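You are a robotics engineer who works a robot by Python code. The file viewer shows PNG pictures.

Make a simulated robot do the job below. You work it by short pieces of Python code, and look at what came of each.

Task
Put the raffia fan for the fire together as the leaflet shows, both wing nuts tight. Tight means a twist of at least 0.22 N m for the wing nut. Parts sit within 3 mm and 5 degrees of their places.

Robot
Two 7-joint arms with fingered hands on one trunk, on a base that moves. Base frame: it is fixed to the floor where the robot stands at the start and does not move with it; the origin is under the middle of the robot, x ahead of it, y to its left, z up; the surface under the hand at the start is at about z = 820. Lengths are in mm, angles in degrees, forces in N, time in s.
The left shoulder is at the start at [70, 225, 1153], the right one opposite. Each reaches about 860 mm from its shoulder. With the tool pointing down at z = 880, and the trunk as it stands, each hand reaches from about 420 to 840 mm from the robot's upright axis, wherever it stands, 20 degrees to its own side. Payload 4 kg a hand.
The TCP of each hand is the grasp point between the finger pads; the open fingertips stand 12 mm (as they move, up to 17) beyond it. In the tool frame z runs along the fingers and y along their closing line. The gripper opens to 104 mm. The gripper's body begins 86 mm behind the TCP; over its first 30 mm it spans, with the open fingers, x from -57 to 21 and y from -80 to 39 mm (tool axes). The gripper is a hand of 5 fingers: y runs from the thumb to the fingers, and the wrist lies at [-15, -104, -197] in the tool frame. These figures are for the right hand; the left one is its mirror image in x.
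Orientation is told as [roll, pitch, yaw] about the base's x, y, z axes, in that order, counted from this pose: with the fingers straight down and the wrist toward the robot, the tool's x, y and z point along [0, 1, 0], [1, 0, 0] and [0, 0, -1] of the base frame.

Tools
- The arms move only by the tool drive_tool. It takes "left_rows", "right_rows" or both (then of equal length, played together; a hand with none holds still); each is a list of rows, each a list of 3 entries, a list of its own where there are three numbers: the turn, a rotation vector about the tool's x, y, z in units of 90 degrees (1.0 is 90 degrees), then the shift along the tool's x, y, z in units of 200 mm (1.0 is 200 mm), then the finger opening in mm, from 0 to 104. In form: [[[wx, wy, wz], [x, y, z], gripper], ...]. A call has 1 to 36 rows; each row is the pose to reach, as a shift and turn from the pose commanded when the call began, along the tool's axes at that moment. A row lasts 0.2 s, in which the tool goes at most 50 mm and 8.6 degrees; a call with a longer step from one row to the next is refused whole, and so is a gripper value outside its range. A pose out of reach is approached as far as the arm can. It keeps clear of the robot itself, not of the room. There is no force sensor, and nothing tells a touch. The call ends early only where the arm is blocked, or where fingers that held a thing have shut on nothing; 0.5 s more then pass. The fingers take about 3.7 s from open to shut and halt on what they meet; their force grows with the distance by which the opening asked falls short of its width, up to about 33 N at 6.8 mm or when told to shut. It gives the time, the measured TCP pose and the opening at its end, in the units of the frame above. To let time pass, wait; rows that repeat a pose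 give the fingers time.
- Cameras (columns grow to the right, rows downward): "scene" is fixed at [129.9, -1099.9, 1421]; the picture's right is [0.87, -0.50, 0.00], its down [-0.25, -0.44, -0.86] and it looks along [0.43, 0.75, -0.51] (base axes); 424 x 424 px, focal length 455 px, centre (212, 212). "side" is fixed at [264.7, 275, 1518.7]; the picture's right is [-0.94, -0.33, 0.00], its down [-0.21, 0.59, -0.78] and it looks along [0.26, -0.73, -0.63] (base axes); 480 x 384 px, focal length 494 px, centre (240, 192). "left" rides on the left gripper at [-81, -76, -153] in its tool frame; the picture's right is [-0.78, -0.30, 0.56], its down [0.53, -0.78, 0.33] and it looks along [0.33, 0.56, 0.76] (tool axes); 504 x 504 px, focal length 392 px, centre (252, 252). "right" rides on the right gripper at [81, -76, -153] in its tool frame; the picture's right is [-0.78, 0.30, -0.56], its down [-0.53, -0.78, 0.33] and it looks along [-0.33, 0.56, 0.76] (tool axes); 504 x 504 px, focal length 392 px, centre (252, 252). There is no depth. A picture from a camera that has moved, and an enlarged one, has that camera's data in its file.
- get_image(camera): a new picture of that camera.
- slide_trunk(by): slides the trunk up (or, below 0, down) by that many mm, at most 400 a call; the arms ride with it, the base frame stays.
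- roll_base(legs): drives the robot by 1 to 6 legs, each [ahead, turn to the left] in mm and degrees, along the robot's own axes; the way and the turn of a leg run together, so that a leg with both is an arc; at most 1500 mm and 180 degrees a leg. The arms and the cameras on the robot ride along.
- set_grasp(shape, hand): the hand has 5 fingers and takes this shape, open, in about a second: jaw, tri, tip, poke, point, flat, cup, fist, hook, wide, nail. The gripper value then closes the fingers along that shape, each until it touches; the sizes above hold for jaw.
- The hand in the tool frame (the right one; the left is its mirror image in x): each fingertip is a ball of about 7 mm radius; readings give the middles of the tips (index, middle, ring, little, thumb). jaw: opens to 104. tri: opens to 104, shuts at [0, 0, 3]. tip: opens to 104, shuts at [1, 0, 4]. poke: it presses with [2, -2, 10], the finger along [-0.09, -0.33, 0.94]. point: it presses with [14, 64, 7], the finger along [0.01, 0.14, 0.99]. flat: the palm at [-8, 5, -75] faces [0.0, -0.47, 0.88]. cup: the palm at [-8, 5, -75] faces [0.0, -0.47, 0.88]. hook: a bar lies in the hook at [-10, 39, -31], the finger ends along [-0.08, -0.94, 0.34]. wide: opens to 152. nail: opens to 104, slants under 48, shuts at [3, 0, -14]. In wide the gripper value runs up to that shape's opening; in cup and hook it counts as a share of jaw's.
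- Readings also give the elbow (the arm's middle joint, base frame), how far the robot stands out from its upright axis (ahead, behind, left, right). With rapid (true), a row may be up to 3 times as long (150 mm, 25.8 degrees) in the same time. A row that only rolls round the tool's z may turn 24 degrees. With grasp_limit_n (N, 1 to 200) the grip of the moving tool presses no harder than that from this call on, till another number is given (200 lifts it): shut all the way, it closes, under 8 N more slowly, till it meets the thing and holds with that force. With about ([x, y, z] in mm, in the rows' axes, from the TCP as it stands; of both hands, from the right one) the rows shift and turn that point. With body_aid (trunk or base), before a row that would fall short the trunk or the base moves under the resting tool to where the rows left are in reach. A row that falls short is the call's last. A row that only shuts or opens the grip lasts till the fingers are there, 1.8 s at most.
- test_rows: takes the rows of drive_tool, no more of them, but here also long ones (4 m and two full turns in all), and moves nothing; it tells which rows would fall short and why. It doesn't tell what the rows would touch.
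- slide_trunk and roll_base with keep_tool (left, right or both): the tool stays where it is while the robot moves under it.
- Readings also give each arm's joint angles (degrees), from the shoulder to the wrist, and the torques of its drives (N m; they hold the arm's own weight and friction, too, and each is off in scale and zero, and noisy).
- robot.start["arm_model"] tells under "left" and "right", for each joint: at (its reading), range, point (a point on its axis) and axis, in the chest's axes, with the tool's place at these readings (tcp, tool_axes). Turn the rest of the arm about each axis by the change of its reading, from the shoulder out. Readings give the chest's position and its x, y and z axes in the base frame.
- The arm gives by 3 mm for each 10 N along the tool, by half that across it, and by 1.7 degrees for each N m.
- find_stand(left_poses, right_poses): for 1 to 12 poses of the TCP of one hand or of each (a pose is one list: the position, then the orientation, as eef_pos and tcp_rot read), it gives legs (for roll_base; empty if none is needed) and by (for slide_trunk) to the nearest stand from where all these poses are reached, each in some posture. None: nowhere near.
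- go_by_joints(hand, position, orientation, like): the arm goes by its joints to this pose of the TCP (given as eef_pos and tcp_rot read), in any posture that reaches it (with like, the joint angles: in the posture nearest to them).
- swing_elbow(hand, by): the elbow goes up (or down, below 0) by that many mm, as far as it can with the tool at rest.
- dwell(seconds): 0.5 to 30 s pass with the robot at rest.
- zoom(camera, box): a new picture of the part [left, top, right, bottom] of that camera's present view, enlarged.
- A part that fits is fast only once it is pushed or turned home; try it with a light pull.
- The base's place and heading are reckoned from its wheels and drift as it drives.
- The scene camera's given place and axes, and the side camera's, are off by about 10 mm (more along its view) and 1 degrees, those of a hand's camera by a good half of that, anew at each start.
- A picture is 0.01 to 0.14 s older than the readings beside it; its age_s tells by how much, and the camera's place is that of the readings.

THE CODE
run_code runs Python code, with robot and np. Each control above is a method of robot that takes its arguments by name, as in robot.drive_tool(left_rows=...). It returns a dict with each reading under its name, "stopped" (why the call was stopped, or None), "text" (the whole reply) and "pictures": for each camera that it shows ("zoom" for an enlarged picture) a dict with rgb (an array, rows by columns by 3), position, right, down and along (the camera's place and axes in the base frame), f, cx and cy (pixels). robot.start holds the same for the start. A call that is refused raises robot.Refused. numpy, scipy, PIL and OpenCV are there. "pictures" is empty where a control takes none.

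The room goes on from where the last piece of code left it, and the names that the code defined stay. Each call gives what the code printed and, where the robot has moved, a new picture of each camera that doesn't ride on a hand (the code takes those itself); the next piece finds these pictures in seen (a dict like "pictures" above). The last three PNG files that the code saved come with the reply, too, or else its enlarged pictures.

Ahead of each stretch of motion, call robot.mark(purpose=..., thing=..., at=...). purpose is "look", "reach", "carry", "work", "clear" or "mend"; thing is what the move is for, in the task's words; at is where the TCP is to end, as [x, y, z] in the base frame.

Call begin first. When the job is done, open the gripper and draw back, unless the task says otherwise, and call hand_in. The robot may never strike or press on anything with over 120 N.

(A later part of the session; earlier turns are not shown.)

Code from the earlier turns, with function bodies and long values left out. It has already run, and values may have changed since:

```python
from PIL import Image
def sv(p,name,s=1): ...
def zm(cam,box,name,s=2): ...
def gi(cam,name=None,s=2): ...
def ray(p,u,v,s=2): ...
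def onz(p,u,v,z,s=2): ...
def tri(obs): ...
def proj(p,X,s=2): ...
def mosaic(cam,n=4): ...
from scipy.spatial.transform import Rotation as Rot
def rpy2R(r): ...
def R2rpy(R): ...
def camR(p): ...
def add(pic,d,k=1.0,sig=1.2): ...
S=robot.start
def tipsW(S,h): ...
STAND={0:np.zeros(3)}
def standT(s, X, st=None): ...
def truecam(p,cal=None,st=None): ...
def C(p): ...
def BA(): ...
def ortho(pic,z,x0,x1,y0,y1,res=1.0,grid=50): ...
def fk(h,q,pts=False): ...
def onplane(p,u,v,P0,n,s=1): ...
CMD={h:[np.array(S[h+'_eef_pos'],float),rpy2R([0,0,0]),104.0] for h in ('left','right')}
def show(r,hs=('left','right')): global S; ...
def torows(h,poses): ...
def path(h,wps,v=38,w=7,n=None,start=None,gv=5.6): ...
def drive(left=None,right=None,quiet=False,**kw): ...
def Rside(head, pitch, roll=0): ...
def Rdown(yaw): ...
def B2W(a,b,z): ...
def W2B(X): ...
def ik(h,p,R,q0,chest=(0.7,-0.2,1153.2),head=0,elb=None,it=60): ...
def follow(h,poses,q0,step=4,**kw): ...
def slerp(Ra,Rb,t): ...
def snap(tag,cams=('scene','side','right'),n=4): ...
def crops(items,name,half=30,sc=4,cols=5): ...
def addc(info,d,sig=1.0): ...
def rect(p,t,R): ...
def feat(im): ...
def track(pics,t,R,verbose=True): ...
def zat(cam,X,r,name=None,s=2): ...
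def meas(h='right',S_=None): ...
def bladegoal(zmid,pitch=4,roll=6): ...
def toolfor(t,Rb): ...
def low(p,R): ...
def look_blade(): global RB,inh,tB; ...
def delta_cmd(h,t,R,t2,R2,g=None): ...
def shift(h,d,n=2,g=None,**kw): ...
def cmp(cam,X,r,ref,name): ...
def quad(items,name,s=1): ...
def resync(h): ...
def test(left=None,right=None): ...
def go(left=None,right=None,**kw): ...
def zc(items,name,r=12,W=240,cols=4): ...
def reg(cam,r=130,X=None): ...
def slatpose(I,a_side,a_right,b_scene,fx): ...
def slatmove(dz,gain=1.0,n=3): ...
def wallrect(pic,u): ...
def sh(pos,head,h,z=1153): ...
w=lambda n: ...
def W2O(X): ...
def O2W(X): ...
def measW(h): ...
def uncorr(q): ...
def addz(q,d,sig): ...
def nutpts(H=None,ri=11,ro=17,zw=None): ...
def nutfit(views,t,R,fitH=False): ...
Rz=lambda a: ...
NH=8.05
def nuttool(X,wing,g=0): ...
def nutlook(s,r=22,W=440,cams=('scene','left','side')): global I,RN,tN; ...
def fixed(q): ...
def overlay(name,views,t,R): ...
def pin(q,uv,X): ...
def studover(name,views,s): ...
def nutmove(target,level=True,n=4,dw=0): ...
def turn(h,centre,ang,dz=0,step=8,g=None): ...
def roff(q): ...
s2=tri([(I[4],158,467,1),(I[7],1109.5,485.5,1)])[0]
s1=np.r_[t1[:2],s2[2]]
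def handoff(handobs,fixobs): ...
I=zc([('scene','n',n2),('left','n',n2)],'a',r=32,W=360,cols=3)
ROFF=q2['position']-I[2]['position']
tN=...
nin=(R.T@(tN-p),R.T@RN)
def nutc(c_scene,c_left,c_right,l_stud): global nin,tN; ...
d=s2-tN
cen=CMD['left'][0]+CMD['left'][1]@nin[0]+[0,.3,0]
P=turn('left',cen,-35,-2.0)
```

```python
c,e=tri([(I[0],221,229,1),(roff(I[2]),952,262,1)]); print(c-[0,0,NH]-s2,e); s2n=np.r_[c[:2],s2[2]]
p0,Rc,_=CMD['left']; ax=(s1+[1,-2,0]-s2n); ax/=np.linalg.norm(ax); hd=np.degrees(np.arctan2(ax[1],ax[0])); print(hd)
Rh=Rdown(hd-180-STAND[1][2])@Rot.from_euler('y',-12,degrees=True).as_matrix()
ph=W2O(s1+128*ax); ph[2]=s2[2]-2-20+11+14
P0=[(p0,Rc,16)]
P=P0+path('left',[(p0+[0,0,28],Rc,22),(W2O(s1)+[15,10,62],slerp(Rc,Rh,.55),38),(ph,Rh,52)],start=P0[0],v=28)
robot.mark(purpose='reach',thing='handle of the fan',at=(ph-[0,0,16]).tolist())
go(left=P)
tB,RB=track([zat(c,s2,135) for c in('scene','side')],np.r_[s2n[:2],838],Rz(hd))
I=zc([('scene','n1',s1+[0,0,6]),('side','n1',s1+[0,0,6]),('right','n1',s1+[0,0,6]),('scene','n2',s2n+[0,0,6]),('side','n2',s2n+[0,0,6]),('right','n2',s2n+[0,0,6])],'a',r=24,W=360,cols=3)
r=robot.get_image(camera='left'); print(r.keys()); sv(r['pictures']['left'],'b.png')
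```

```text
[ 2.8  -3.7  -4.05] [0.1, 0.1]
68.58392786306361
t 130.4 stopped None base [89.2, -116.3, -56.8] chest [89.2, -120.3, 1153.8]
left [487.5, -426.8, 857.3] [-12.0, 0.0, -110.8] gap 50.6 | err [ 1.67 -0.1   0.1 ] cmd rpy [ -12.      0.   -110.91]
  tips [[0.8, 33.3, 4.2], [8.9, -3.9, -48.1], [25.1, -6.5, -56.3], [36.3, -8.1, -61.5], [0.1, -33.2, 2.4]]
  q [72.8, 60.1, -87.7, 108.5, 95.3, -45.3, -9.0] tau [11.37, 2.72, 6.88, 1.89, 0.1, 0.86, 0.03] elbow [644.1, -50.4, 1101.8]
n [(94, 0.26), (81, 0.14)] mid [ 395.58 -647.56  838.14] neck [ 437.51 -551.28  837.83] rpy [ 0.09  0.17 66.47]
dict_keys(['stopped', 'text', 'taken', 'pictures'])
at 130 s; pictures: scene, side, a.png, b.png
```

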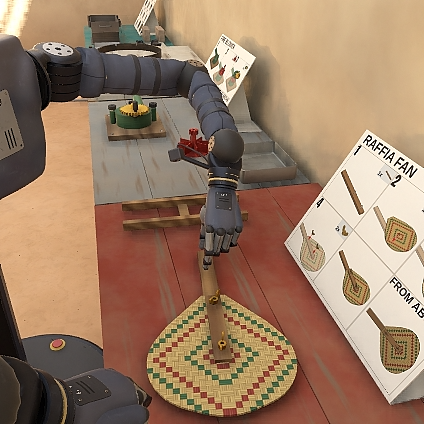

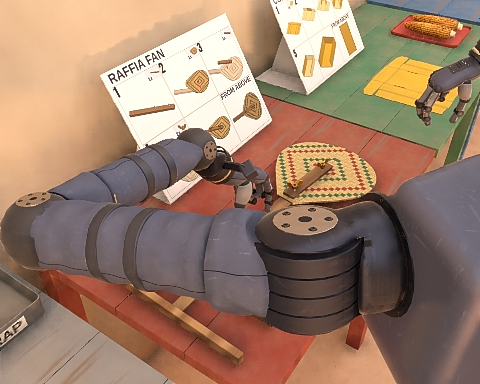

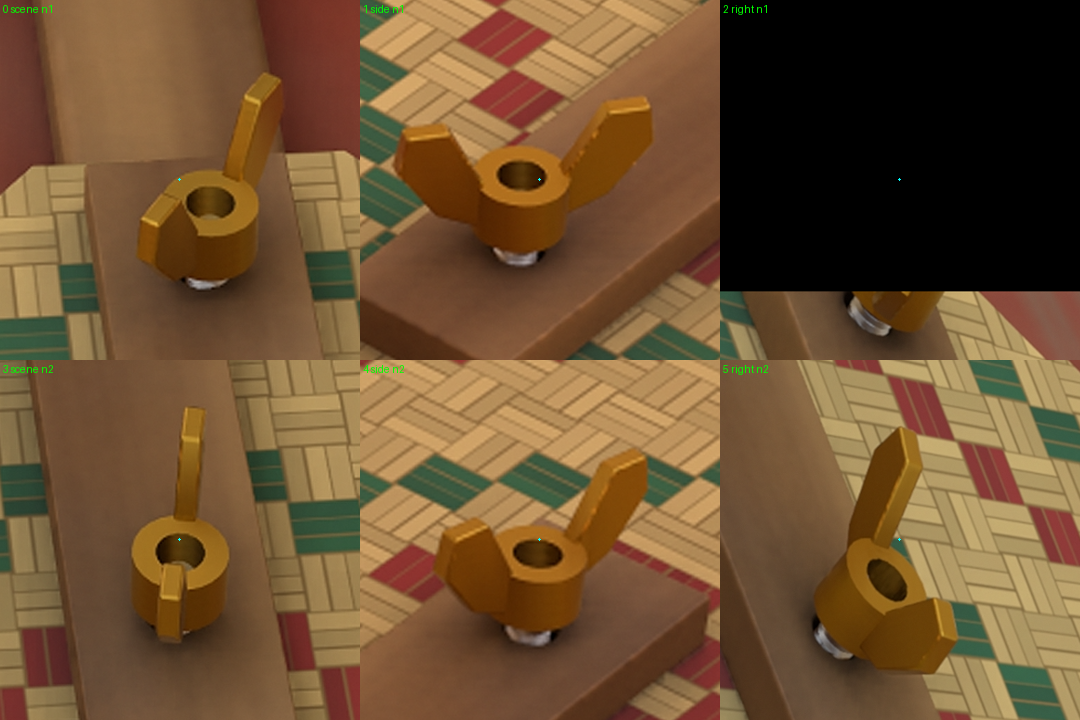

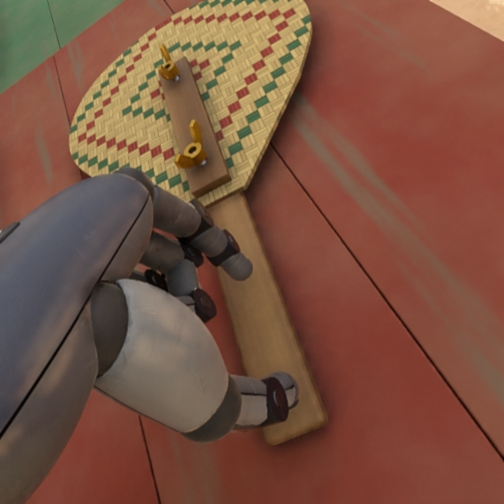

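```python
N1,RN1,_=nutfit([(I[0],dict(c=(210,202),i=(168,198),o=(148,222),i2=(254,97),o2=(272,76))),(I[1],dict(c=(521,175),i=(608,104),o=(647,101),i2=(446,130),o2=(406,133)))],s1-[0,0,4],Rz(-148))
N2,RN2,_=nutfit([(I[3],dict(c=(180.5,552),i=(173,566),o=(169,601),i2=(192,437),o2=(195,408))),(I[4],dict(c=(537,553),i=(609,466),o=(639,452),i2=(481,524),o2=(450,538)))],s2n-[0,0,4],Rz(-125))
zs=s2[2]; print(N1[2]-zs,N2[2]-zs,np.linalg.norm(N1-N2))
ax=(N1-N2)*[1,1,0]; ax/=np.linalg.norm(ax); nb=np.array([-ax[1],ax[0],0]); hd=np.degrees(np.arctan2(ax[1],ax[0]))
pl=dict(r['pictures']['left']);pl['cam']='left';pl['stand']=1;pl=C(pl)
print('tips vs axis',[((O2W(x)-N1)@ax,(O2W(x)-N1)@nb) for x in tipsW(S,'left')[[0,4]]])
print('handle edges by left cam',[((onz(pl,*q,832.2,1)-N1)@ax,(onz(pl,*q,832.2,1)-N1)@nb) for q in [(268,444),(327,421),(243,194)]])
lat=np.mean([(O2W(x)-N1)@nb for x in tipsW(S,'left')[[0,4]]])
p0,Rc,g=CMD['left']; p1=p0-lat*nb*.8; p1[2]=837.5; Rh=Rz(hd-68.58)@Rc
robot.mark(purpose='work',thing='handle of the fan',at=p1.tolist())
go(left=path('left',[(p1+[0,0,9],Rh,52),(p1,Rh,52)],n=7))
def forkpose(N,yaw,dz=0,g=16,c=(-4.5,0,3.5),h=13.5):
    R=Rdown(yaw-STAND[1][2]); return (W2O(N-ROFF+[0,0,h+dz])-R@np.array(c),R,g)
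for N in (N2,N1):
    print(test(right=[forkpose(N,22,60),forkpose(N,50,20),forkpose(N,65,20),forkpose(N,80,20),forkpose(N,95,20)]))
    print(test(right=[forkpose(N,22,60),forkpose(N,45,20)]+[forkpose(N,y) for y in range(45,-200,-15)]))
```

```text
nut [ 436.36 -552.64  849.64] axis [0.001, 0.006, 1.0] tilt 0.3 wing -148.5 rms 0.22 H 8.05 camoff [0. 0. 0.]
nut [ 396.34 -649.13  849.71] axis [-0.009, 0.01, 1.0] tilt 0.8 wing -125.9 rms 0.13 H 8.05 camoff [0. 0. 0.]
-4.557560719208027 -4.493848603376023 104.46996916231461
tips vs axis [(np.float64(97.16910122541807), np.float64(4.307447490006188)), (np.float64(163.64749184193536), np.float64(6.030806960114086))]
handle edges by left cam [(np.float64(178.15871802390416), np.float64(-12.438258393621414)), (np.float64(178.27267708668987), np.float64(17.817564482015886)), (np.float64(33.01523755505221), np.float64(18.7047908973451))]
t 132.2 stopped None base [89.2, -116.3, -56.8] chest [88.0, -118.7, 1155.2]
left [489.9, -430.2, 844.5] [-11.7, 0.0, -111.7] gap 51.8 | err [ 0.25 -1.92  7.  ] cmd rpy [ -12.      0.   -112.01]
  tips [[-0.6, 32.1, 4.1], [8.9, -3.9, -48.1], [25.1, -6.5, -56.3], [36.3, -8.1, -61.5], [-0.7, -35.3, 3.7]]
  q [71.2, 58.9, -87.7, 106.1, 96.0, -44.7, -12.1] tau [6.75, 3.71, 2.6, 0.66, -0.64, -0.15, -0.22] elbow [642.1, -57.6, 1092.8]
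right hand would fall short: row 4, 5 (row 4: the arm is stretched; short by 1.0 mm and 4.0 degrees; no clear posture reaches the last pose from here; it does with the base 100.0 mm ahead and 0.0 to the left; it does with the tool turned by [-30.0, -3.0, 0.0] degrees about the base axes; with body_aid the robot looks for a place from which the rows are in reach)
False
right hand would fall short: row 17, 18, 19 (row 17: the arm is stretched; short by 1.0 mm and 126.0 degrees; no clear posture reaches the last pose from here; it does with the base 100.0 mm ahead and 0.0 to the left; it does with the tool turned by [-8.0, -29.0, 0.0] degrees about the base axes; with body_aid the robot looks for a place from which the rows are in reach)
False
True
right hand would fall short: row 17, 18, 19 (row 17: the arm is stretched; short by 2.0 mm and 102.0 degrees; no clear posture reaches the last pose from here; it does with the base 100.0 mm ahead and 0.0 to the left; it does with the tool turned by [-8.0, -29.0, 0.0] degrees about the base axes; with body_aid the robot looks for a place from which the rows are in reach)
False
at 132 s; pictures: scene, side
```

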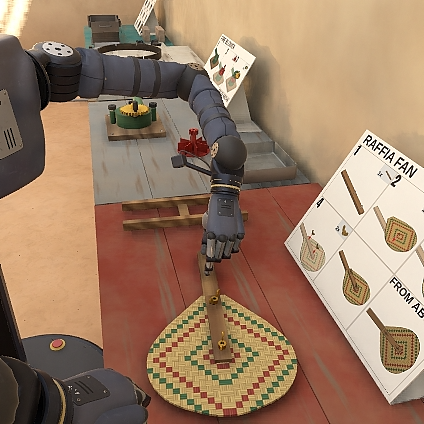

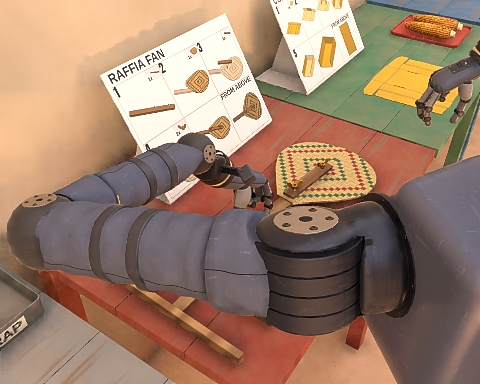

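```python
tB0=tB.copy(); RB0_=RB.copy()
tB,RB=track([zat(c,s2,135) for c in('scene','side')],tB,RB)
N1=tB+RB@RB0_.T@(N1-tB0); N2=tB+RB@RB0_.T@(N2-tB0); print(N1,N2)
f=forkpose(N2,-48,h=12.5)
P=path('right',[(f[0]+[-45,-28,52],Rdown(-35),16),(f[0]+[0,0,22],f[1],16),(f[0]+[0,0,3],f[1],16)],v=22)
robot.mark(purpose='reach',thing='wing nut',at=f[0].tolist())
go(right=P)
def rlook(N,r=28,W=340,cams=('scene','side','left','right')):
    global I
    I=zc([(c,'n',N+[0,0,NH]) for c in cams],'a',r=r,W=W,cols=4)
rlook(N2)
```

```text
n [(94, 0.27), (81, 0.14)] mid [ 395.58 -647.6   838.11] neck [ 437.5  -551.32  837.79] rpy [ 0.09  0.17 66.48]
[ 436.35 -552.67  849.6 ] [ 396.34 -649.18  849.68]
t 137.0 stopped None base [89.2, -116.3, -56.8] chest [87.9, -118.7, 1155.5]
right [405.6, -645.7, 866.1] [0.1, 0.0, -47.5] gap 16.9 | err [-0.48  0.08  0.03] cmd rpy [  0.     0.   -47.49]
  tips [[8.9, 14.1, 4.0], [-9.3, 14.5, 4.1], [-25.0, -7.1, -55.1], [-35.9, -8.1, -61.8], [-0.1, -16.1, 3.0]]
  q [56.1, 16.3, -58.5, 89.0, 28.5, -81.5, 46.8] tau [16.73, -1.44, 6.11, 4.51, -0.56, 0.5, -0.04] elbow [23.5, -573.7, 985.1]
at 137 s; pictures: scene, side, a.png
```

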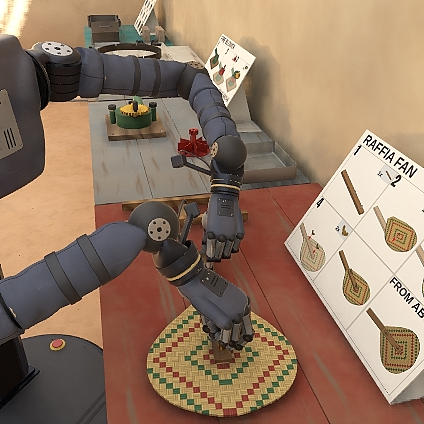

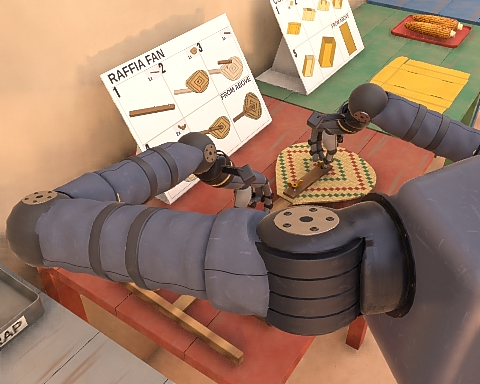

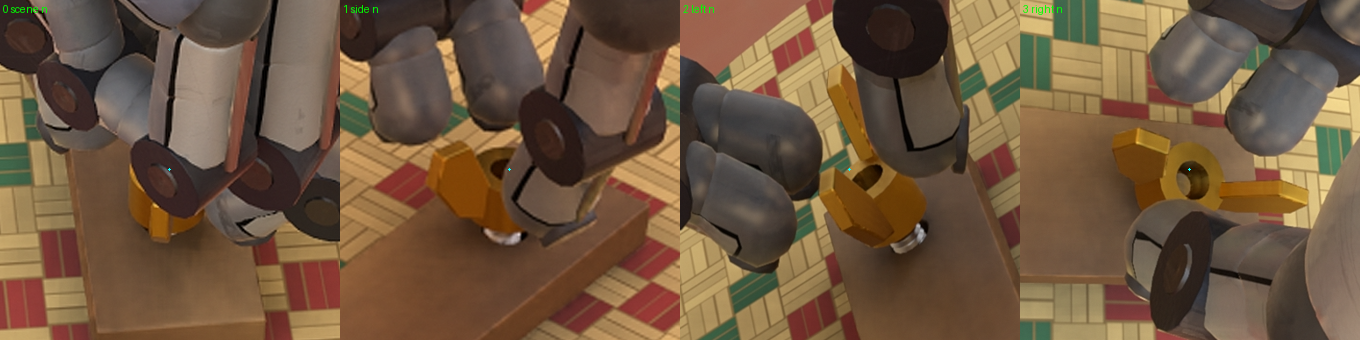

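```python
T=[O2W(x) for x in tipsW(S,'right')]
dr=handoff([(I[3],(1191,176),N2+[0,0,NH])],[(I[1],(410,105),T[0]),(I[1],(503,82),T[1])]); print(dr)
LOFF=pin(I[2],(869,178),N2+[0,0,NH])['position']-I[2]['position']
ROFF=(ROFF+2*dr)/3
def stroke(N,y0,y1,h0,h1,step=20,**kw):
    n=int(np.ceil(abs(y1-y0)/step))+1; w=np.r_[.5,np.ones(n-2),.5]; ts=np.cumsum(w)/w.sum()
    return [forkpose(N,y0+(y1-y0)*t,h=h0+(h1-h0)*t,**kw) for t in ts]
P=[forkpose(N2,-48,h=12.5)]+stroke(N2,-48,-148,12.5,12.3,8.4)
robot.mark(purpose='work',thing='wing nut',at=P[-1][0].tolist())
go(right=P); show(S,['left'])
rlook(N2)
```

```text
[0.81 1.13 2.19]
pin [ 1.47 -1.55  2.33]
t 140.2 stopped None base [89.2, -116.3, -56.8] chest [87.9, -118.5, 1154.7]
right [405.2, -651.5, 862.4] [0.2, -0.1, -147.2] gap 17.9 | err [-0.27  0.31 -0.74] cmd rpy [   0.      0.   -147.49]
  tips [[8.9, 14.1, 4.0], [-8.7, 13.4, 3.3], [-25.0, -7.1, -55.1], [-35.9, -8.1, -61.8], [0.0, -16.7, 3.3]]
  q [74.9, -12.9, -74.6, 35.2, 39.2, -114.6, 131.1] tau [19.13, -0.81, 3.34, 2.58, -1.13, -0.51, 0.01] elbow [187.8, -507.7, 1074.4]
t 140.2 stopped None base [89.2, -116.3, -56.8] chest [87.9, -118.5, 1154.7]
left [489.6, -429.8, 844.9] [-11.7, 0.4, -111.8] gap 52.6 | err [-0.05 -1.52  7.4 ] cmd rpy [ -12.      0.   -112.01]
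  tips [[-0.7, 33.3, 3.9], [8.9, -3.9, -48.1], [25.1, -6.5, -56.3], [36.3, -8.1, -61.5], [0.2, -33.8, 3.4]]
  q [72.5, 58.9, -89.2, 106.2, 96.3, -44.4, -12.0] tau [7.77, 3.57, 2.72, 0.2, -0.83, 0.03, -0.32] elbow [643.0, -56.4, 1098.7]
at 140 s; pictures: scene, side, a.png
```

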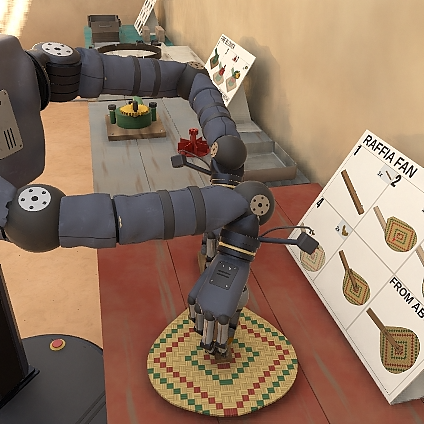

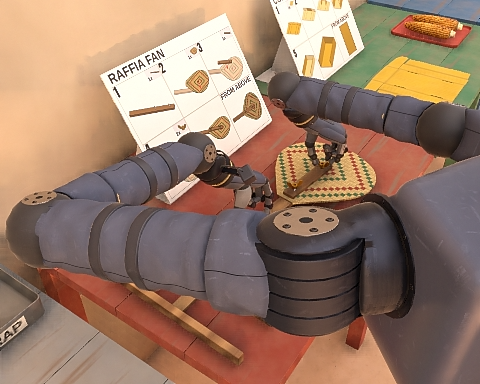

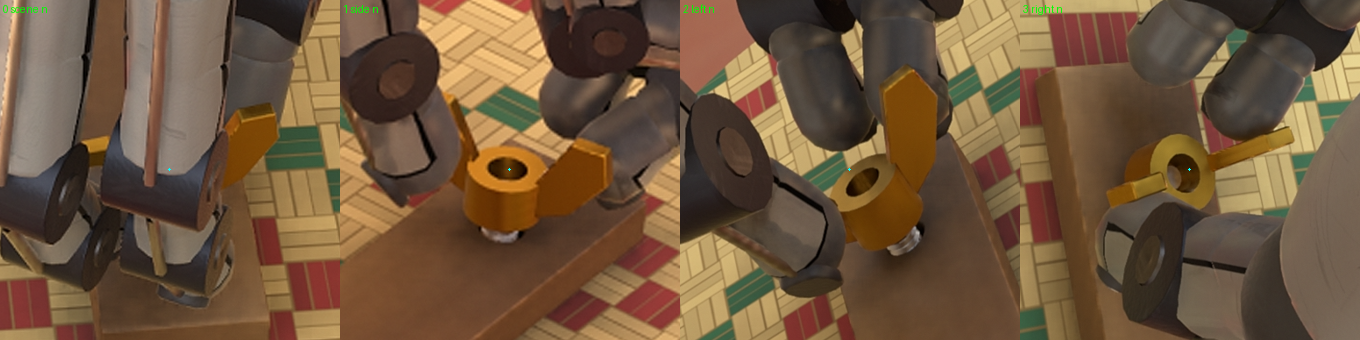

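```python
def loff(q): q=dict(q); q['position']=q['position']+LOFF; return q
t,Rw2,_=nutfit([(I[1],dict(c=(506.5,168),i=(580,141),o=(609,151))),(loff(I[2]),dict(c=(862,182),i=(886,87),o=(911,70)))],N2,Rz(160))
wing2=np.degrees(np.arctan2(Rw2[1,0],Rw2[0,0])); print('theta',(-148-wing2)%180,t-N2)
ABOUT={'left':np.zeros(3),'right':np.zeros(3)}
def torows(h,poses):
    p0,Rc,_=CMD[h]; c=ABOUT[h]
    return [[np.round(Rot.from_matrix(Rc.T@R).as_rotvec()/(np.pi/2),7).tolist(),np.round(Rc.T@(np.array(p)+R@c-p0-Rc@c)/200,7).tolist(),float(np.clip(g,0,104))] for p,R,g in poses]
def rollgo(P,c=(-4.5,0,0),**kw):
    assert test(right=P)
    ABOUT['right']=np.array(c,float)
    try: return drive(right=P,about=list(map(float,c)),**kw)
    finally: ABOUT['right']=np.zeros(3)
def cycle(N,ycur,y0,y1,h,step=15):
    P=[forkpose(N,ycur+6,h=h+5),forkpose(N,ycur+13,h=29)]+stroke(N,ycur+13,y0,29,29,23)+[forkpose(N,y0,h=21),forkpose(N,y0,h=h+1),forkpose(N,y0-3,h=h)]+stroke(N,y0-3,y1,h,h,step)
    return P
y0=(wing2+75+90)%180-90; print(y0)
P=cycle(N2,-148,y0,-148,12.2); print(len(P))
robot.mark(purpose='work',thing='wing nut',at=P[-1][0].tolist())
rollgo(P); rlook(N2)
```

```text
nut [ 400.14 -647.22  850.21] axis [-0.328, -0.625, 0.708] tilt 44.9 wing 143.0 rms 0.18 H 8.05 camoff [ 0.67  0.24 -0.22]
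theta 68.99612711410248 [3.8  1.95 0.53]
38.00387288589752
28
right hand would fall short: row 11, 12, 13, 14, 15 (row 11: the arm would meet the robot's body; short by 0.0 mm and 156.0 degrees; another posture of the arm reaches the last pose; with body_aid the robot looks for a place from which the rows are in reach)
Traceback (most recent call last):
  File "code76", line 19, in <module>
    rollgo(P); rlook(N2)
    ~~~~~~^^^
  File "code76", line 9, in rollgo
    assert test(right=P)
           ~~~~^^^^^^^^^
AssertionError
at 140 s; pictures: scene, side
```

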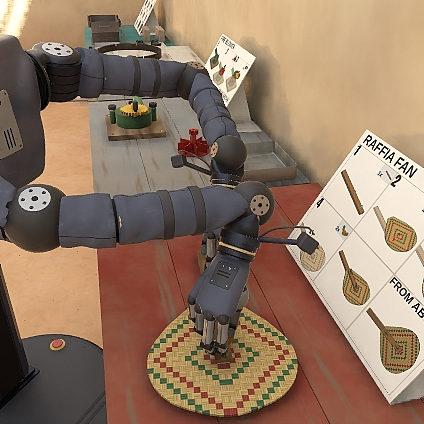

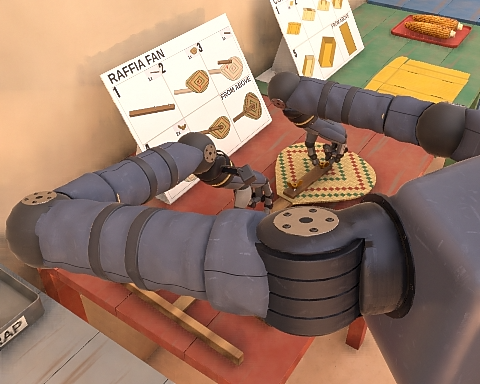

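```python
def torows(h,poses):
    p0,Rc,_=CMD[h]; c=ABOUT[h]; out=[]; prev=np.zeros(3)
    for p,R,g in poses:
        v=Rot.from_matrix(Rc.T@R).as_rotvec(); a=np.linalg.norm(v)
        if a>1e-6:
            v2=v*(1-2*np.pi/a)
            if np.linalg.norm(v2-prev)<np.linalg.norm(v-prev): v=v2
        prev=v; out.append([np.round(v/(np.pi/2),7).tolist(),np.round(Rc.T@(np.array(p)+R@c-p0-Rc@c)/200,7).tolist(),float(np.clip(g,0,104))])
    return out
def wingang(q,c,o,N):
    a=onz(q,*c,N[2]+NH,1); b=onz(q,*o,N[2]+NH+9.8,1); w=np.degrees(np.arctan2(*(b-a)[1::-1])); print('wing',round(w,1),'r',round(np.hypot(*(b-a)[:2]),1)); return w
wing2=wingang(I[1],(506.5,168),(609,151),N2); wingang(I[3],(1182,173),(1290,134),N2)
print(test(right=[forkpose(N2,y) for y in range(-150,-215,-5)]))
print(test(right=[forkpose(N2,y,h=29) for y in list(range(-140,41,20))+list(range(45,100,5))]))
```

```text
wing 168.3 r 17.0
wing 167.2 r 16.4
right hand would fall short: row 4, 5, 6, 7, 8, 9, 10, 11, 12, 13 (row 4: the arm is stretched; short by 1.0 mm and 6.0 degrees; no clear posture reaches the last pose from here; it does with the base 100.0 mm ahead and 0.0 to the left and the trunk moved by -150.0; it does with the tool turned by [-15.0, -26.0, 0.0] degrees about the base axes; with body_aid the robot looks for a place from which the rows are in reach)
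False
right hand would fall short: row 18, 19, 20, 21 (row 18: the arm is stretched; short by 1.0 mm and 4.0 degrees; no clear posture reaches the last pose from here; it does with the base 100.0 mm ahead and 0.0 to the left; it does with the tool turned by [-30.0, -3.0, 0.0] degrees about the base axes; with body_aid the robot looks for a place from which the rows are in reach)
False
at 140 s; pictures: scene, side
```

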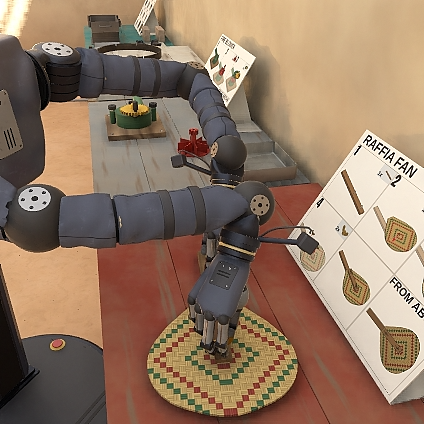

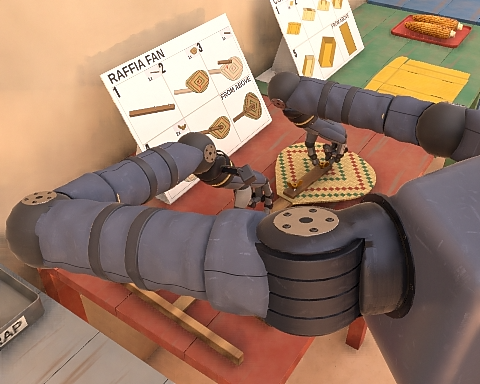

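```python
P=cycle(N2,-148,58,-148,12.2); print(len(P))
robot.mark(purpose='work',thing='wing nut',at=P[-1][0].tolist())
rollgo(P); rlook(N2)
```

```text
30
t 146.8 stopped None base [89.2, -116.3, -56.8] chest [88.1, -118.7, 1155.3]
right [406.3, -652.0, 863.1] [0.0, 0.4, -147.7] gap 15.8 | err [ 0.83 -0.19  0.06] cmd rpy [   0.      0.   -147.49]
  tips [[8.9, 14.1, 4.0], [-9.1, 14.9, 4.4], [-25.0, -7.1, -55.1], [-35.9, -8.1, -61.8], [0.9, -15.9, 2.5]]
  q [80.7, -12.5, -91.9, 34.3, 59.7, -109.8, 135.2] tau [19.39, -0.3, 2.97, 0.55, -0.81, -0.5, 0.0] elbow [187.8, -511.8, 1104.2]
at 147 s; pictures: scene, side, a.png
```

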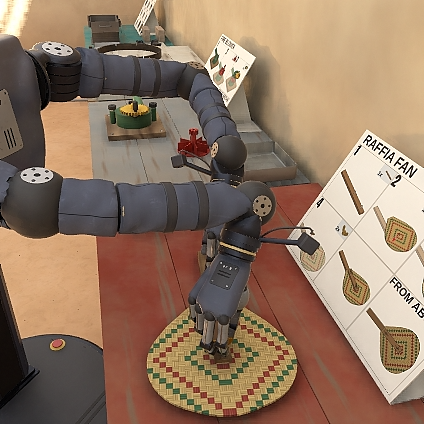

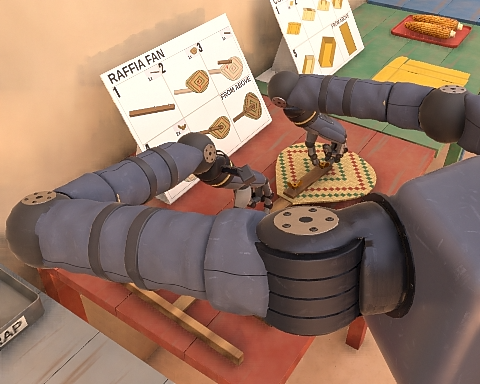

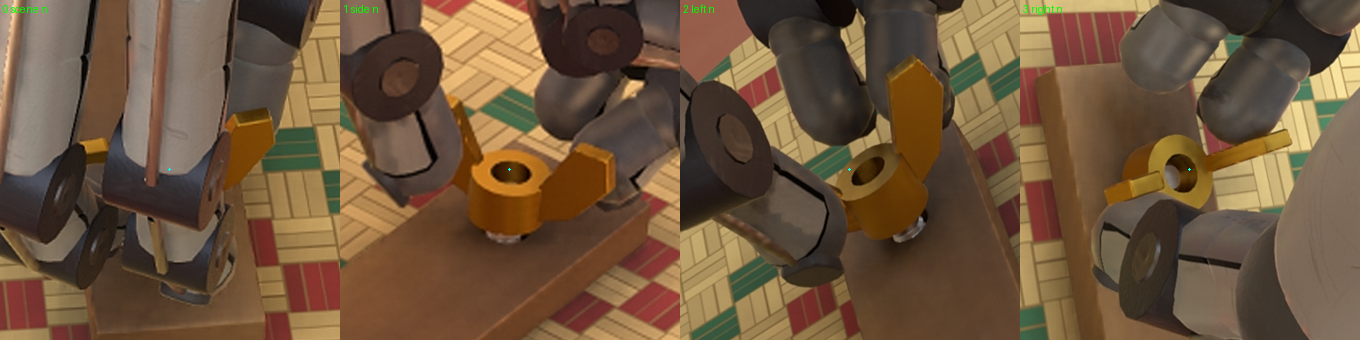

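```python
HIST=[]
def gapshot(N):
    HIST.append([zat(c,N+[0,0,2],22) for c in('side','left')])
def gapview(N,k=3):
    return zc([(h[j],'',N+[0,0,2]-(LOFF if j else 0)) for j in(0,1) for h in HIST[-k:]],'a',r=13,W=312,cols=len(HIST[-k:]))
gapshot(N2)
rollgo(cycle(N2,-148,58,-148,11.4),quiet=True); gapshot(N2); G=gapview(N2)
print(S['right_fingertips'],S['right_joint torques'])
```

```text
t 153.6 stopped None base [89.2, -116.3, -56.8] chest [88.2, -118.8, 1155.0]
[[8.9, 14.1, 4.0], [-9.1, 14.9, 4.4], [-25.0, -7.1, -55.1], [-35.9, -8.1, -61.8], [0.9, -15.9, 2.5]] [19.16, -1.27, 3.32, 0.98, -0.75, -0.59, 0.02]
at 154 s; pictures: scene, side, a.png
```

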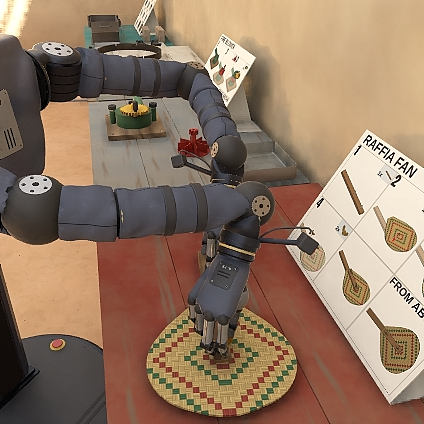

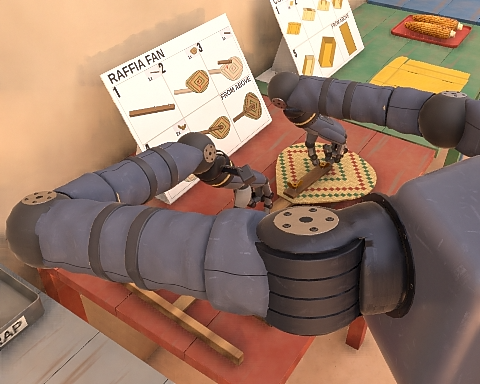

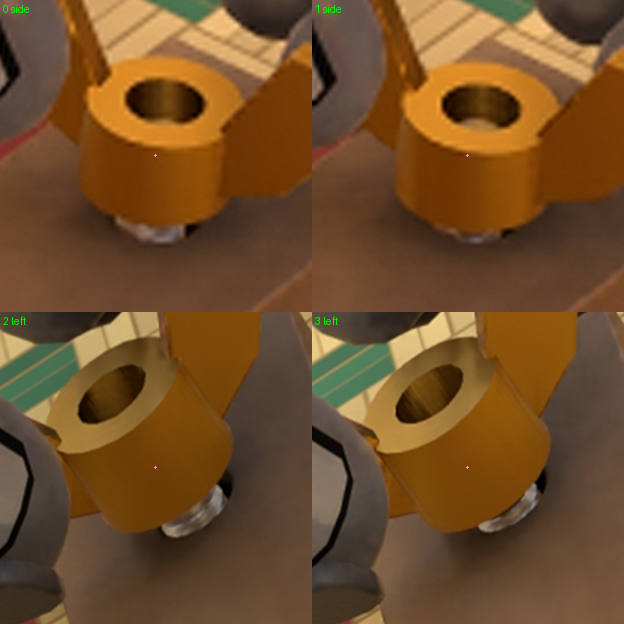

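```python
for h in (10.8,10.2):
    rollgo(cycle(N2,-148,58,-148,h),quiet=True); gapshot(N2)
    print(S['right_fingertips'],S['right_joint torques'])
G=gapview(N2)
```

```text
t 160.2 stopped None base [89.2, -116.3, -56.8] chest [88.2, -118.6, 1155.2]
[[8.9, 14.1, 4.0], [-9.1, 14.9, 4.4], [-25.0, -7.1, -55.1], [-36.6, -7.7, -61.5], [0.9, -15.9, 2.5]] [18.62, -0.7, 3.05, 0.05, -0.84, -0.43, 0.01]
t 167.3 stopped None base [89.2, -116.3, -56.8] chest [88.4, -118.8, 1154.7]
[[8.9, 14.1, 4.0], [-9.1, 14.9, 4.4], [-25.0, -7.1, -55.1], [-36.6, -7.7, -61.5], [0.9, -15.9, 2.5]] [19.01, -0.62, 3.31, 1.34, -0.77, -0.64, -0.01]
at 167 s; pictures: scene, side, a.png
```

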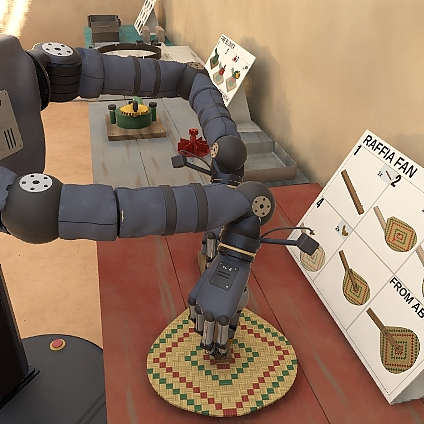

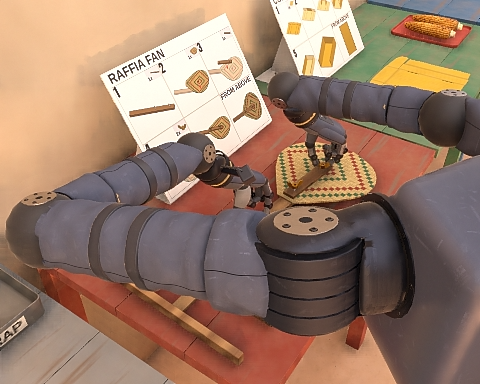

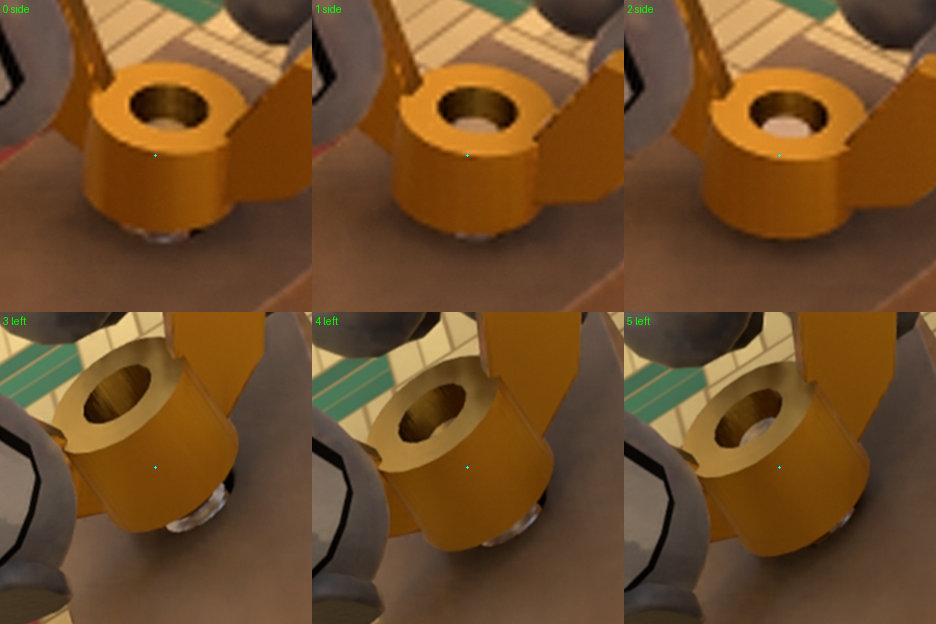

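```python
for h in (9.8,9.4):
    rollgo(cycle(N2,-148,58,-148,h),quiet=True); gapshot(N2)
    print(S['right_fingertips'],S['right_joint torques'])
    if abs(S['right_fingertips'][4][1]+16)>1.5 or abs(S['right_fingertips'][1][1]-14.5)>1.5: break
G=gapview(N2); Image.open('a.png').save('b.png'); rlook(N2)
```

```text
t 174.1 stopped None base [89.2, -116.3, -56.8] chest [89.9, -118.1, 1154.4]
[[8.9, 14.1, 4.0], [-9.1, 14.9, 4.4], [-25.0, -7.1, -55.1], [-36.6, -7.7, -61.5], [0.9, -15.9, 2.5]] [18.69, -0.39, 3.27, 0.35, -0.69, -0.45, -0.04]
t 180.9 stopped None base [89.2, -116.3, -56.8] chest [88.9, -118.1, 1153.0]
[[8.9, 14.1, 4.0], [-8.7, 14.8, 2.9], [-25.0, -7.1, -55.1], [-36.6, -7.7, -61.5], [0.1, -14.8, 2.9]] [19.08, -0.3, 3.05, 0.39, -0.91, -0.45, -0.01]
at 181 s; pictures: scene, side, b.png, a.png
```

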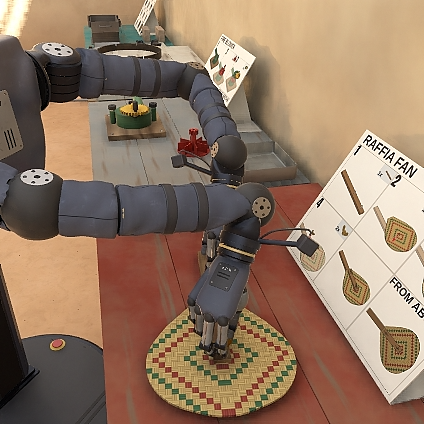

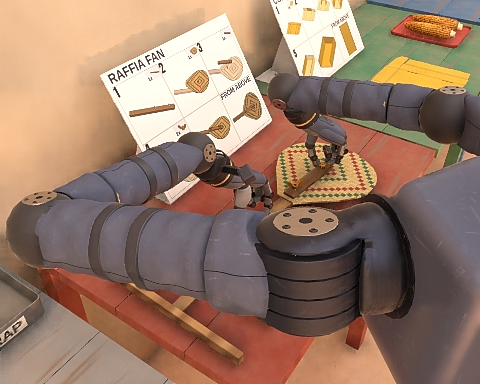

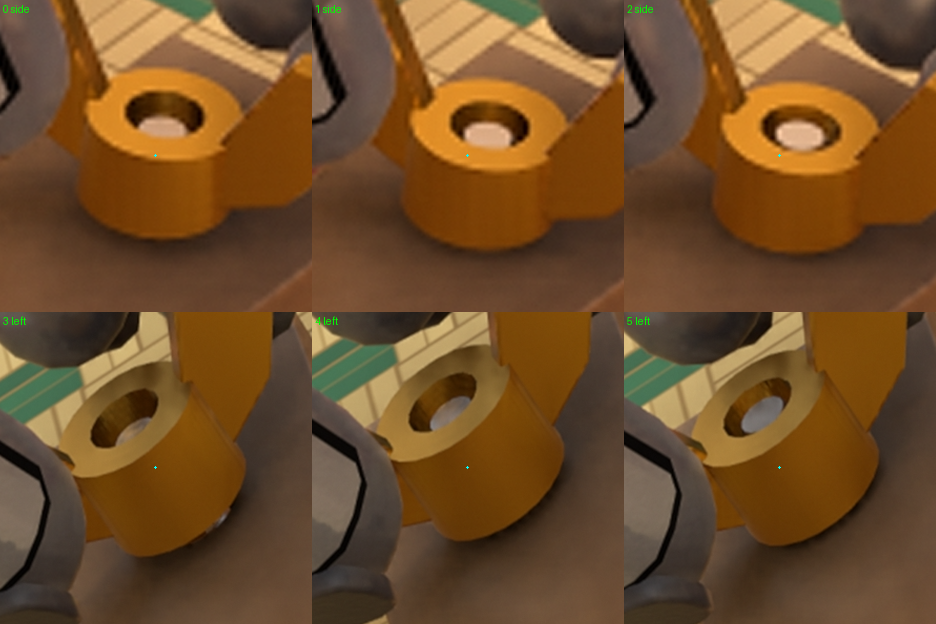

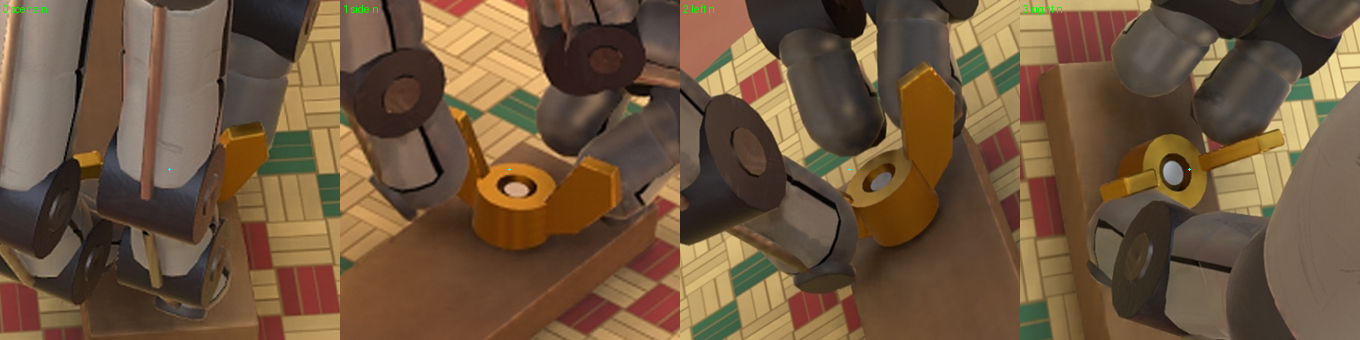

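```python
def fanupd(cams=('scene','side')):
    global tB,RB,N1,N2
    t0,Rr=tB.copy(),RB.copy(); tB,RB=track([zat(c,tB,135) for c in cams],tB,RB)
    for N in (N1,N2): N[:2]=(tB+RB@Rr.T@(N-t0))[:2]
    print('N1',N1,'N2',N2)
fanupd()
rollgo(cycle(N2,-148,58,-148,9.2),quiet=True); gapshot(N2)
print(S['right_fingertips'],S['right_joint torques'],S['left_joint torques'])
G=gapview(N2,2); Image.open('a.png').save('b.png'); rlook(N2)
```

```text
n [(80, 0.25), (58, 0.13)] mid [ 394.27 -647.88  838.16] neck [ 436.77 -551.85  837.88] rpy [ 0.09  0.16 66.13]
N1 [ 435.61 -553.2   849.6 ] N2 [ 395.02 -649.47  849.68]
t 187.7 stopped None base [89.2, -116.3, -56.8] chest [89.0, -118.3, 1153.5]
[[8.9, 14.1, 4.0], [-8.9, 14.8, 4.4], [-25.0, -7.1, -55.1], [-36.6, -7.7, -61.5], [0.3, -16.5, 3.0]] [19.84, -1.15, 3.69, 0.79, -0.91, -0.7, 0.09] [7.44, 4.09, 2.8, 0.57, -0.48, -0.02, -0.2]
at 188 s; pictures: scene, side, b.png, a.png
```

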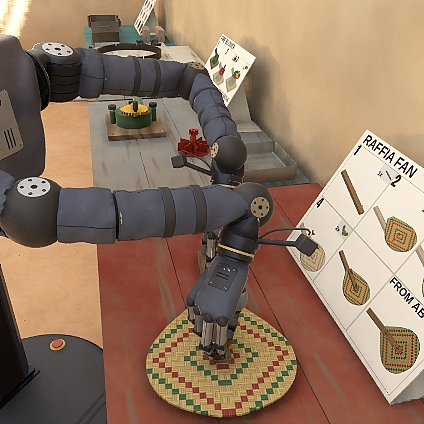

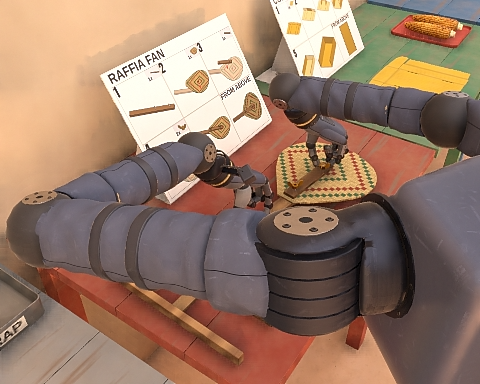

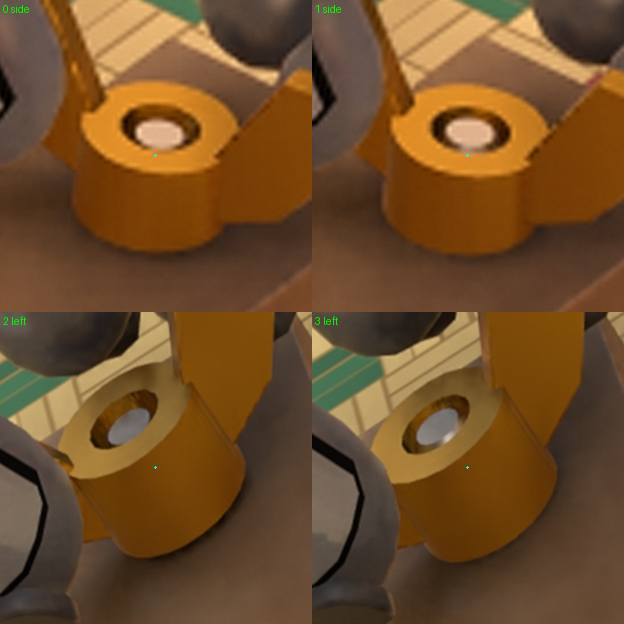

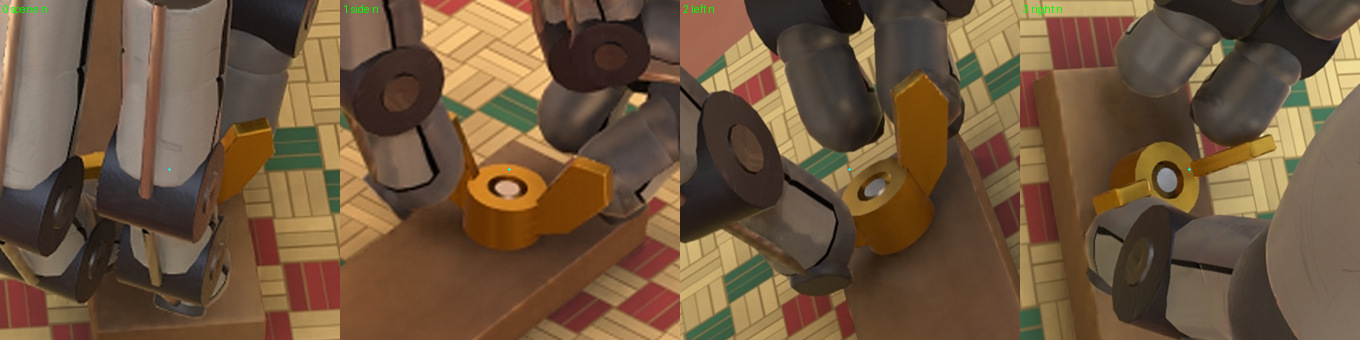

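```python
ZSEAT=zs-8.0
def seat(N): return np.r_[N[:2],ZSEAT]
T=[O2W(x) for x in tipsW(S,'right')]
print(onz(I[1],507,187,ZSEAT+8.2,1),N2)
dr=handoff([(I[3],(1167,179),seat(N2)+[0,0,8.2])],[(I[1],(578,108),T[0]),(I[1],(418,165),T[4])]); print(dr,ROFF)
rollgo(cycle(N2,-148,58,-50,9.2,step=11))
rlook(seat(N2))
```

```text
[ 395.11 -649.24  854.4 ] [ 395.02 -649.47  849.68]
[-1.9   0.19  1.22] [0.96 1.52 2.33]
t 193.7 stopped None base [89.2, -116.3, -56.8] chest [89.0, -118.2, 1153.3]
right [403.6, -645.0, 859.6] [0.1, 0.1, -49.5] gap 16.3 | err [-1.55  0.4  -0.44] cmd rpy [  0.     0.   -49.49]
  tips [[8.9, 14.1, 4.0], [-9.0, 13.4, 3.9], [-25.0, -7.1, -55.1], [-36.6, -7.7, -61.5], [0.3, -16.5, 3.0]]
  q [80.3, 21.9, -93.5, 89.1, 46.4, -66.8, 70.1] tau [17.45, -0.05, 6.89, 0.53, -0.59, -0.06, -0.12] elbow [22.6, -618.1, 1102.0]
at 194 s; pictures: scene, side, a.png
```

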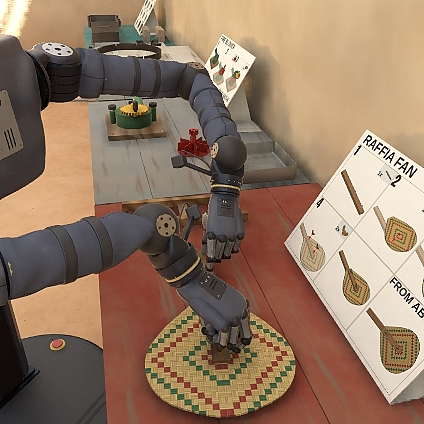

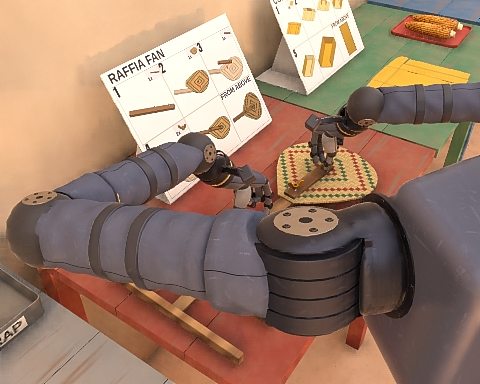

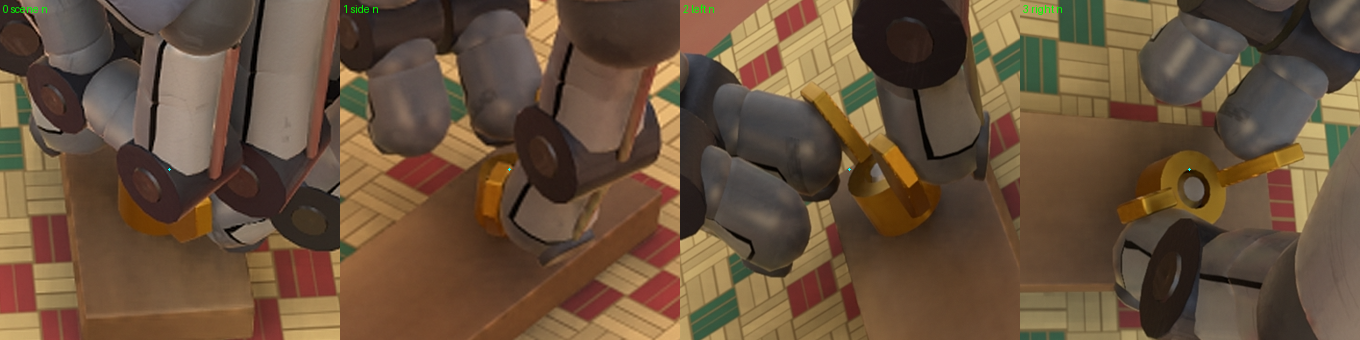

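```python
def fanhd(): return np.degrees(np.arctan2(RB[1,0],RB[0,0]))
def loaded():
    t=np.array(S['right_fingertips']); return max(np.linalg.norm(t[1,:2]-[-9,14.3]),np.linalg.norm(t[4,:2]-[.3,-16]))
fanupd(); h0=fanhd(); y=-50; Nc=N2.copy()
while y>-145:
    rollgo(stroke(Nc,y,y-25,9.2,9.2,9),quiet=True); y-=25; fanupd()
    print(y,round(loaded(),1),S['right_fingertips'],S['right_joint torques'],S['right_tcp_rot'])
    if loaded()>1.8 or abs(fanhd()-h0)>1.2: break
rlook(seat(N2))
```

```text
n [(80, 0.28), (64, 0.13)] mid [ 392.73 -647.31  838.16] neck [ 435.8  -551.54  837.88] rpy [ 0.06  0.15 65.78]
N1 [ 434.62 -552.88  849.6 ] N2 [ 393.45 -648.89  849.68]
t 195.6 stopped None base [89.2, -116.3, -56.8] chest [88.6, -118.3, 1153.4]
n [(76, 0.28), (68, 0.11)] mid [ 391.85 -646.88  838.13] neck [ 435.25 -551.26  837.92] rpy [ 0.09  0.11 65.59]
N1 [ 434.07 -552.61  849.6 ] N2 [ 392.57 -648.48  849.68]
-75 1.0 [[8.9, 14.1, 4.0], [-9.3, 15.3, 4.5], [-25.0, -7.1, -55.1], [-36.6, -7.7, -61.5], [0.5, -16.2, 3.0]] [16.8, -1.09, 6.5, 1.04, -0.72, 0.1, 0.02] [0.1, 0.0, -74.5]
t 196.8 stopped None base [89.2, -116.3, -56.8] chest [89.1, -118.0, 1154.2]
n [(78, 0.27), (64, 0.13)] mid [ 392.61 -647.19  838.09] neck [ 435.72 -551.44  837.88] rpy [ 0.1   0.12 65.76]
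N1 [ 434.55 -552.79  849.6 ] N2 [ 393.34 -648.79  849.68]
-100 1.3 [[8.9, 14.1, 4.0], [-9.3, 15.3, 4.5], [-25.0, -7.1, -55.1], [-36.6, -7.7, -61.5], [-1.0, -16.2, 2.4]] [17.86, -1.53, 5.9, 1.67, -0.8, 0.2, 0.01] [0.3, 0.2, -99.3]
t 198.3 stopped None base [89.2, -116.3, -56.8] chest [89.2, -117.8, 1154.5]
n [(81, 0.26), (61, 0.12)] mid [ 393.17 -647.51  838.1 ] neck [ 436.12 -551.68  837.84] rpy [ 0.09  0.14 65.86]
N1 [ 434.95 -553.03  849.6 ] N2 [ 393.91 -649.1   849.68]
-125 1.5 [[8.9, 14.1, 4.0], [-7.7, 15.1, 2.9], [-25.0, -7.1, -55.1], [-36.6, -7.7, -61.5], [0.7, -16.4, 2.4]] [18.05, -1.3, 5.09, 1.14, -0.78, -0.34, 0.01] [0.2, 0.2, -124.4]
t 200.3 stopped None base [89.2, -116.3, -56.8] chest [89.6, -118.2, 1153.9]
n [(80, 0.25), (58, 0.13)] mid [ 391.74 -646.97  838.1 ] neck [ 435.22 -551.38  837.81] rpy [ 0.08  0.16 65.54]
N1 [ 434.05 -552.72  849.6 ] N2 [ 392.47 -648.55  849.68]
-150 3.5 [[9.2, 12.1, 3.2], [-8.5, 15.7, 4.1], [-24.7, -7.3, -62.0], [-36.1, -7.6, -66.2], [-3.2, -16.2, 2.0]] [20.46, -0.37, 3.42, 1.22, -1.03, -0.84, 0.11] [-0.1, 0.1, -149.0]
at 200 s; pictures: scene, side, a.png
```

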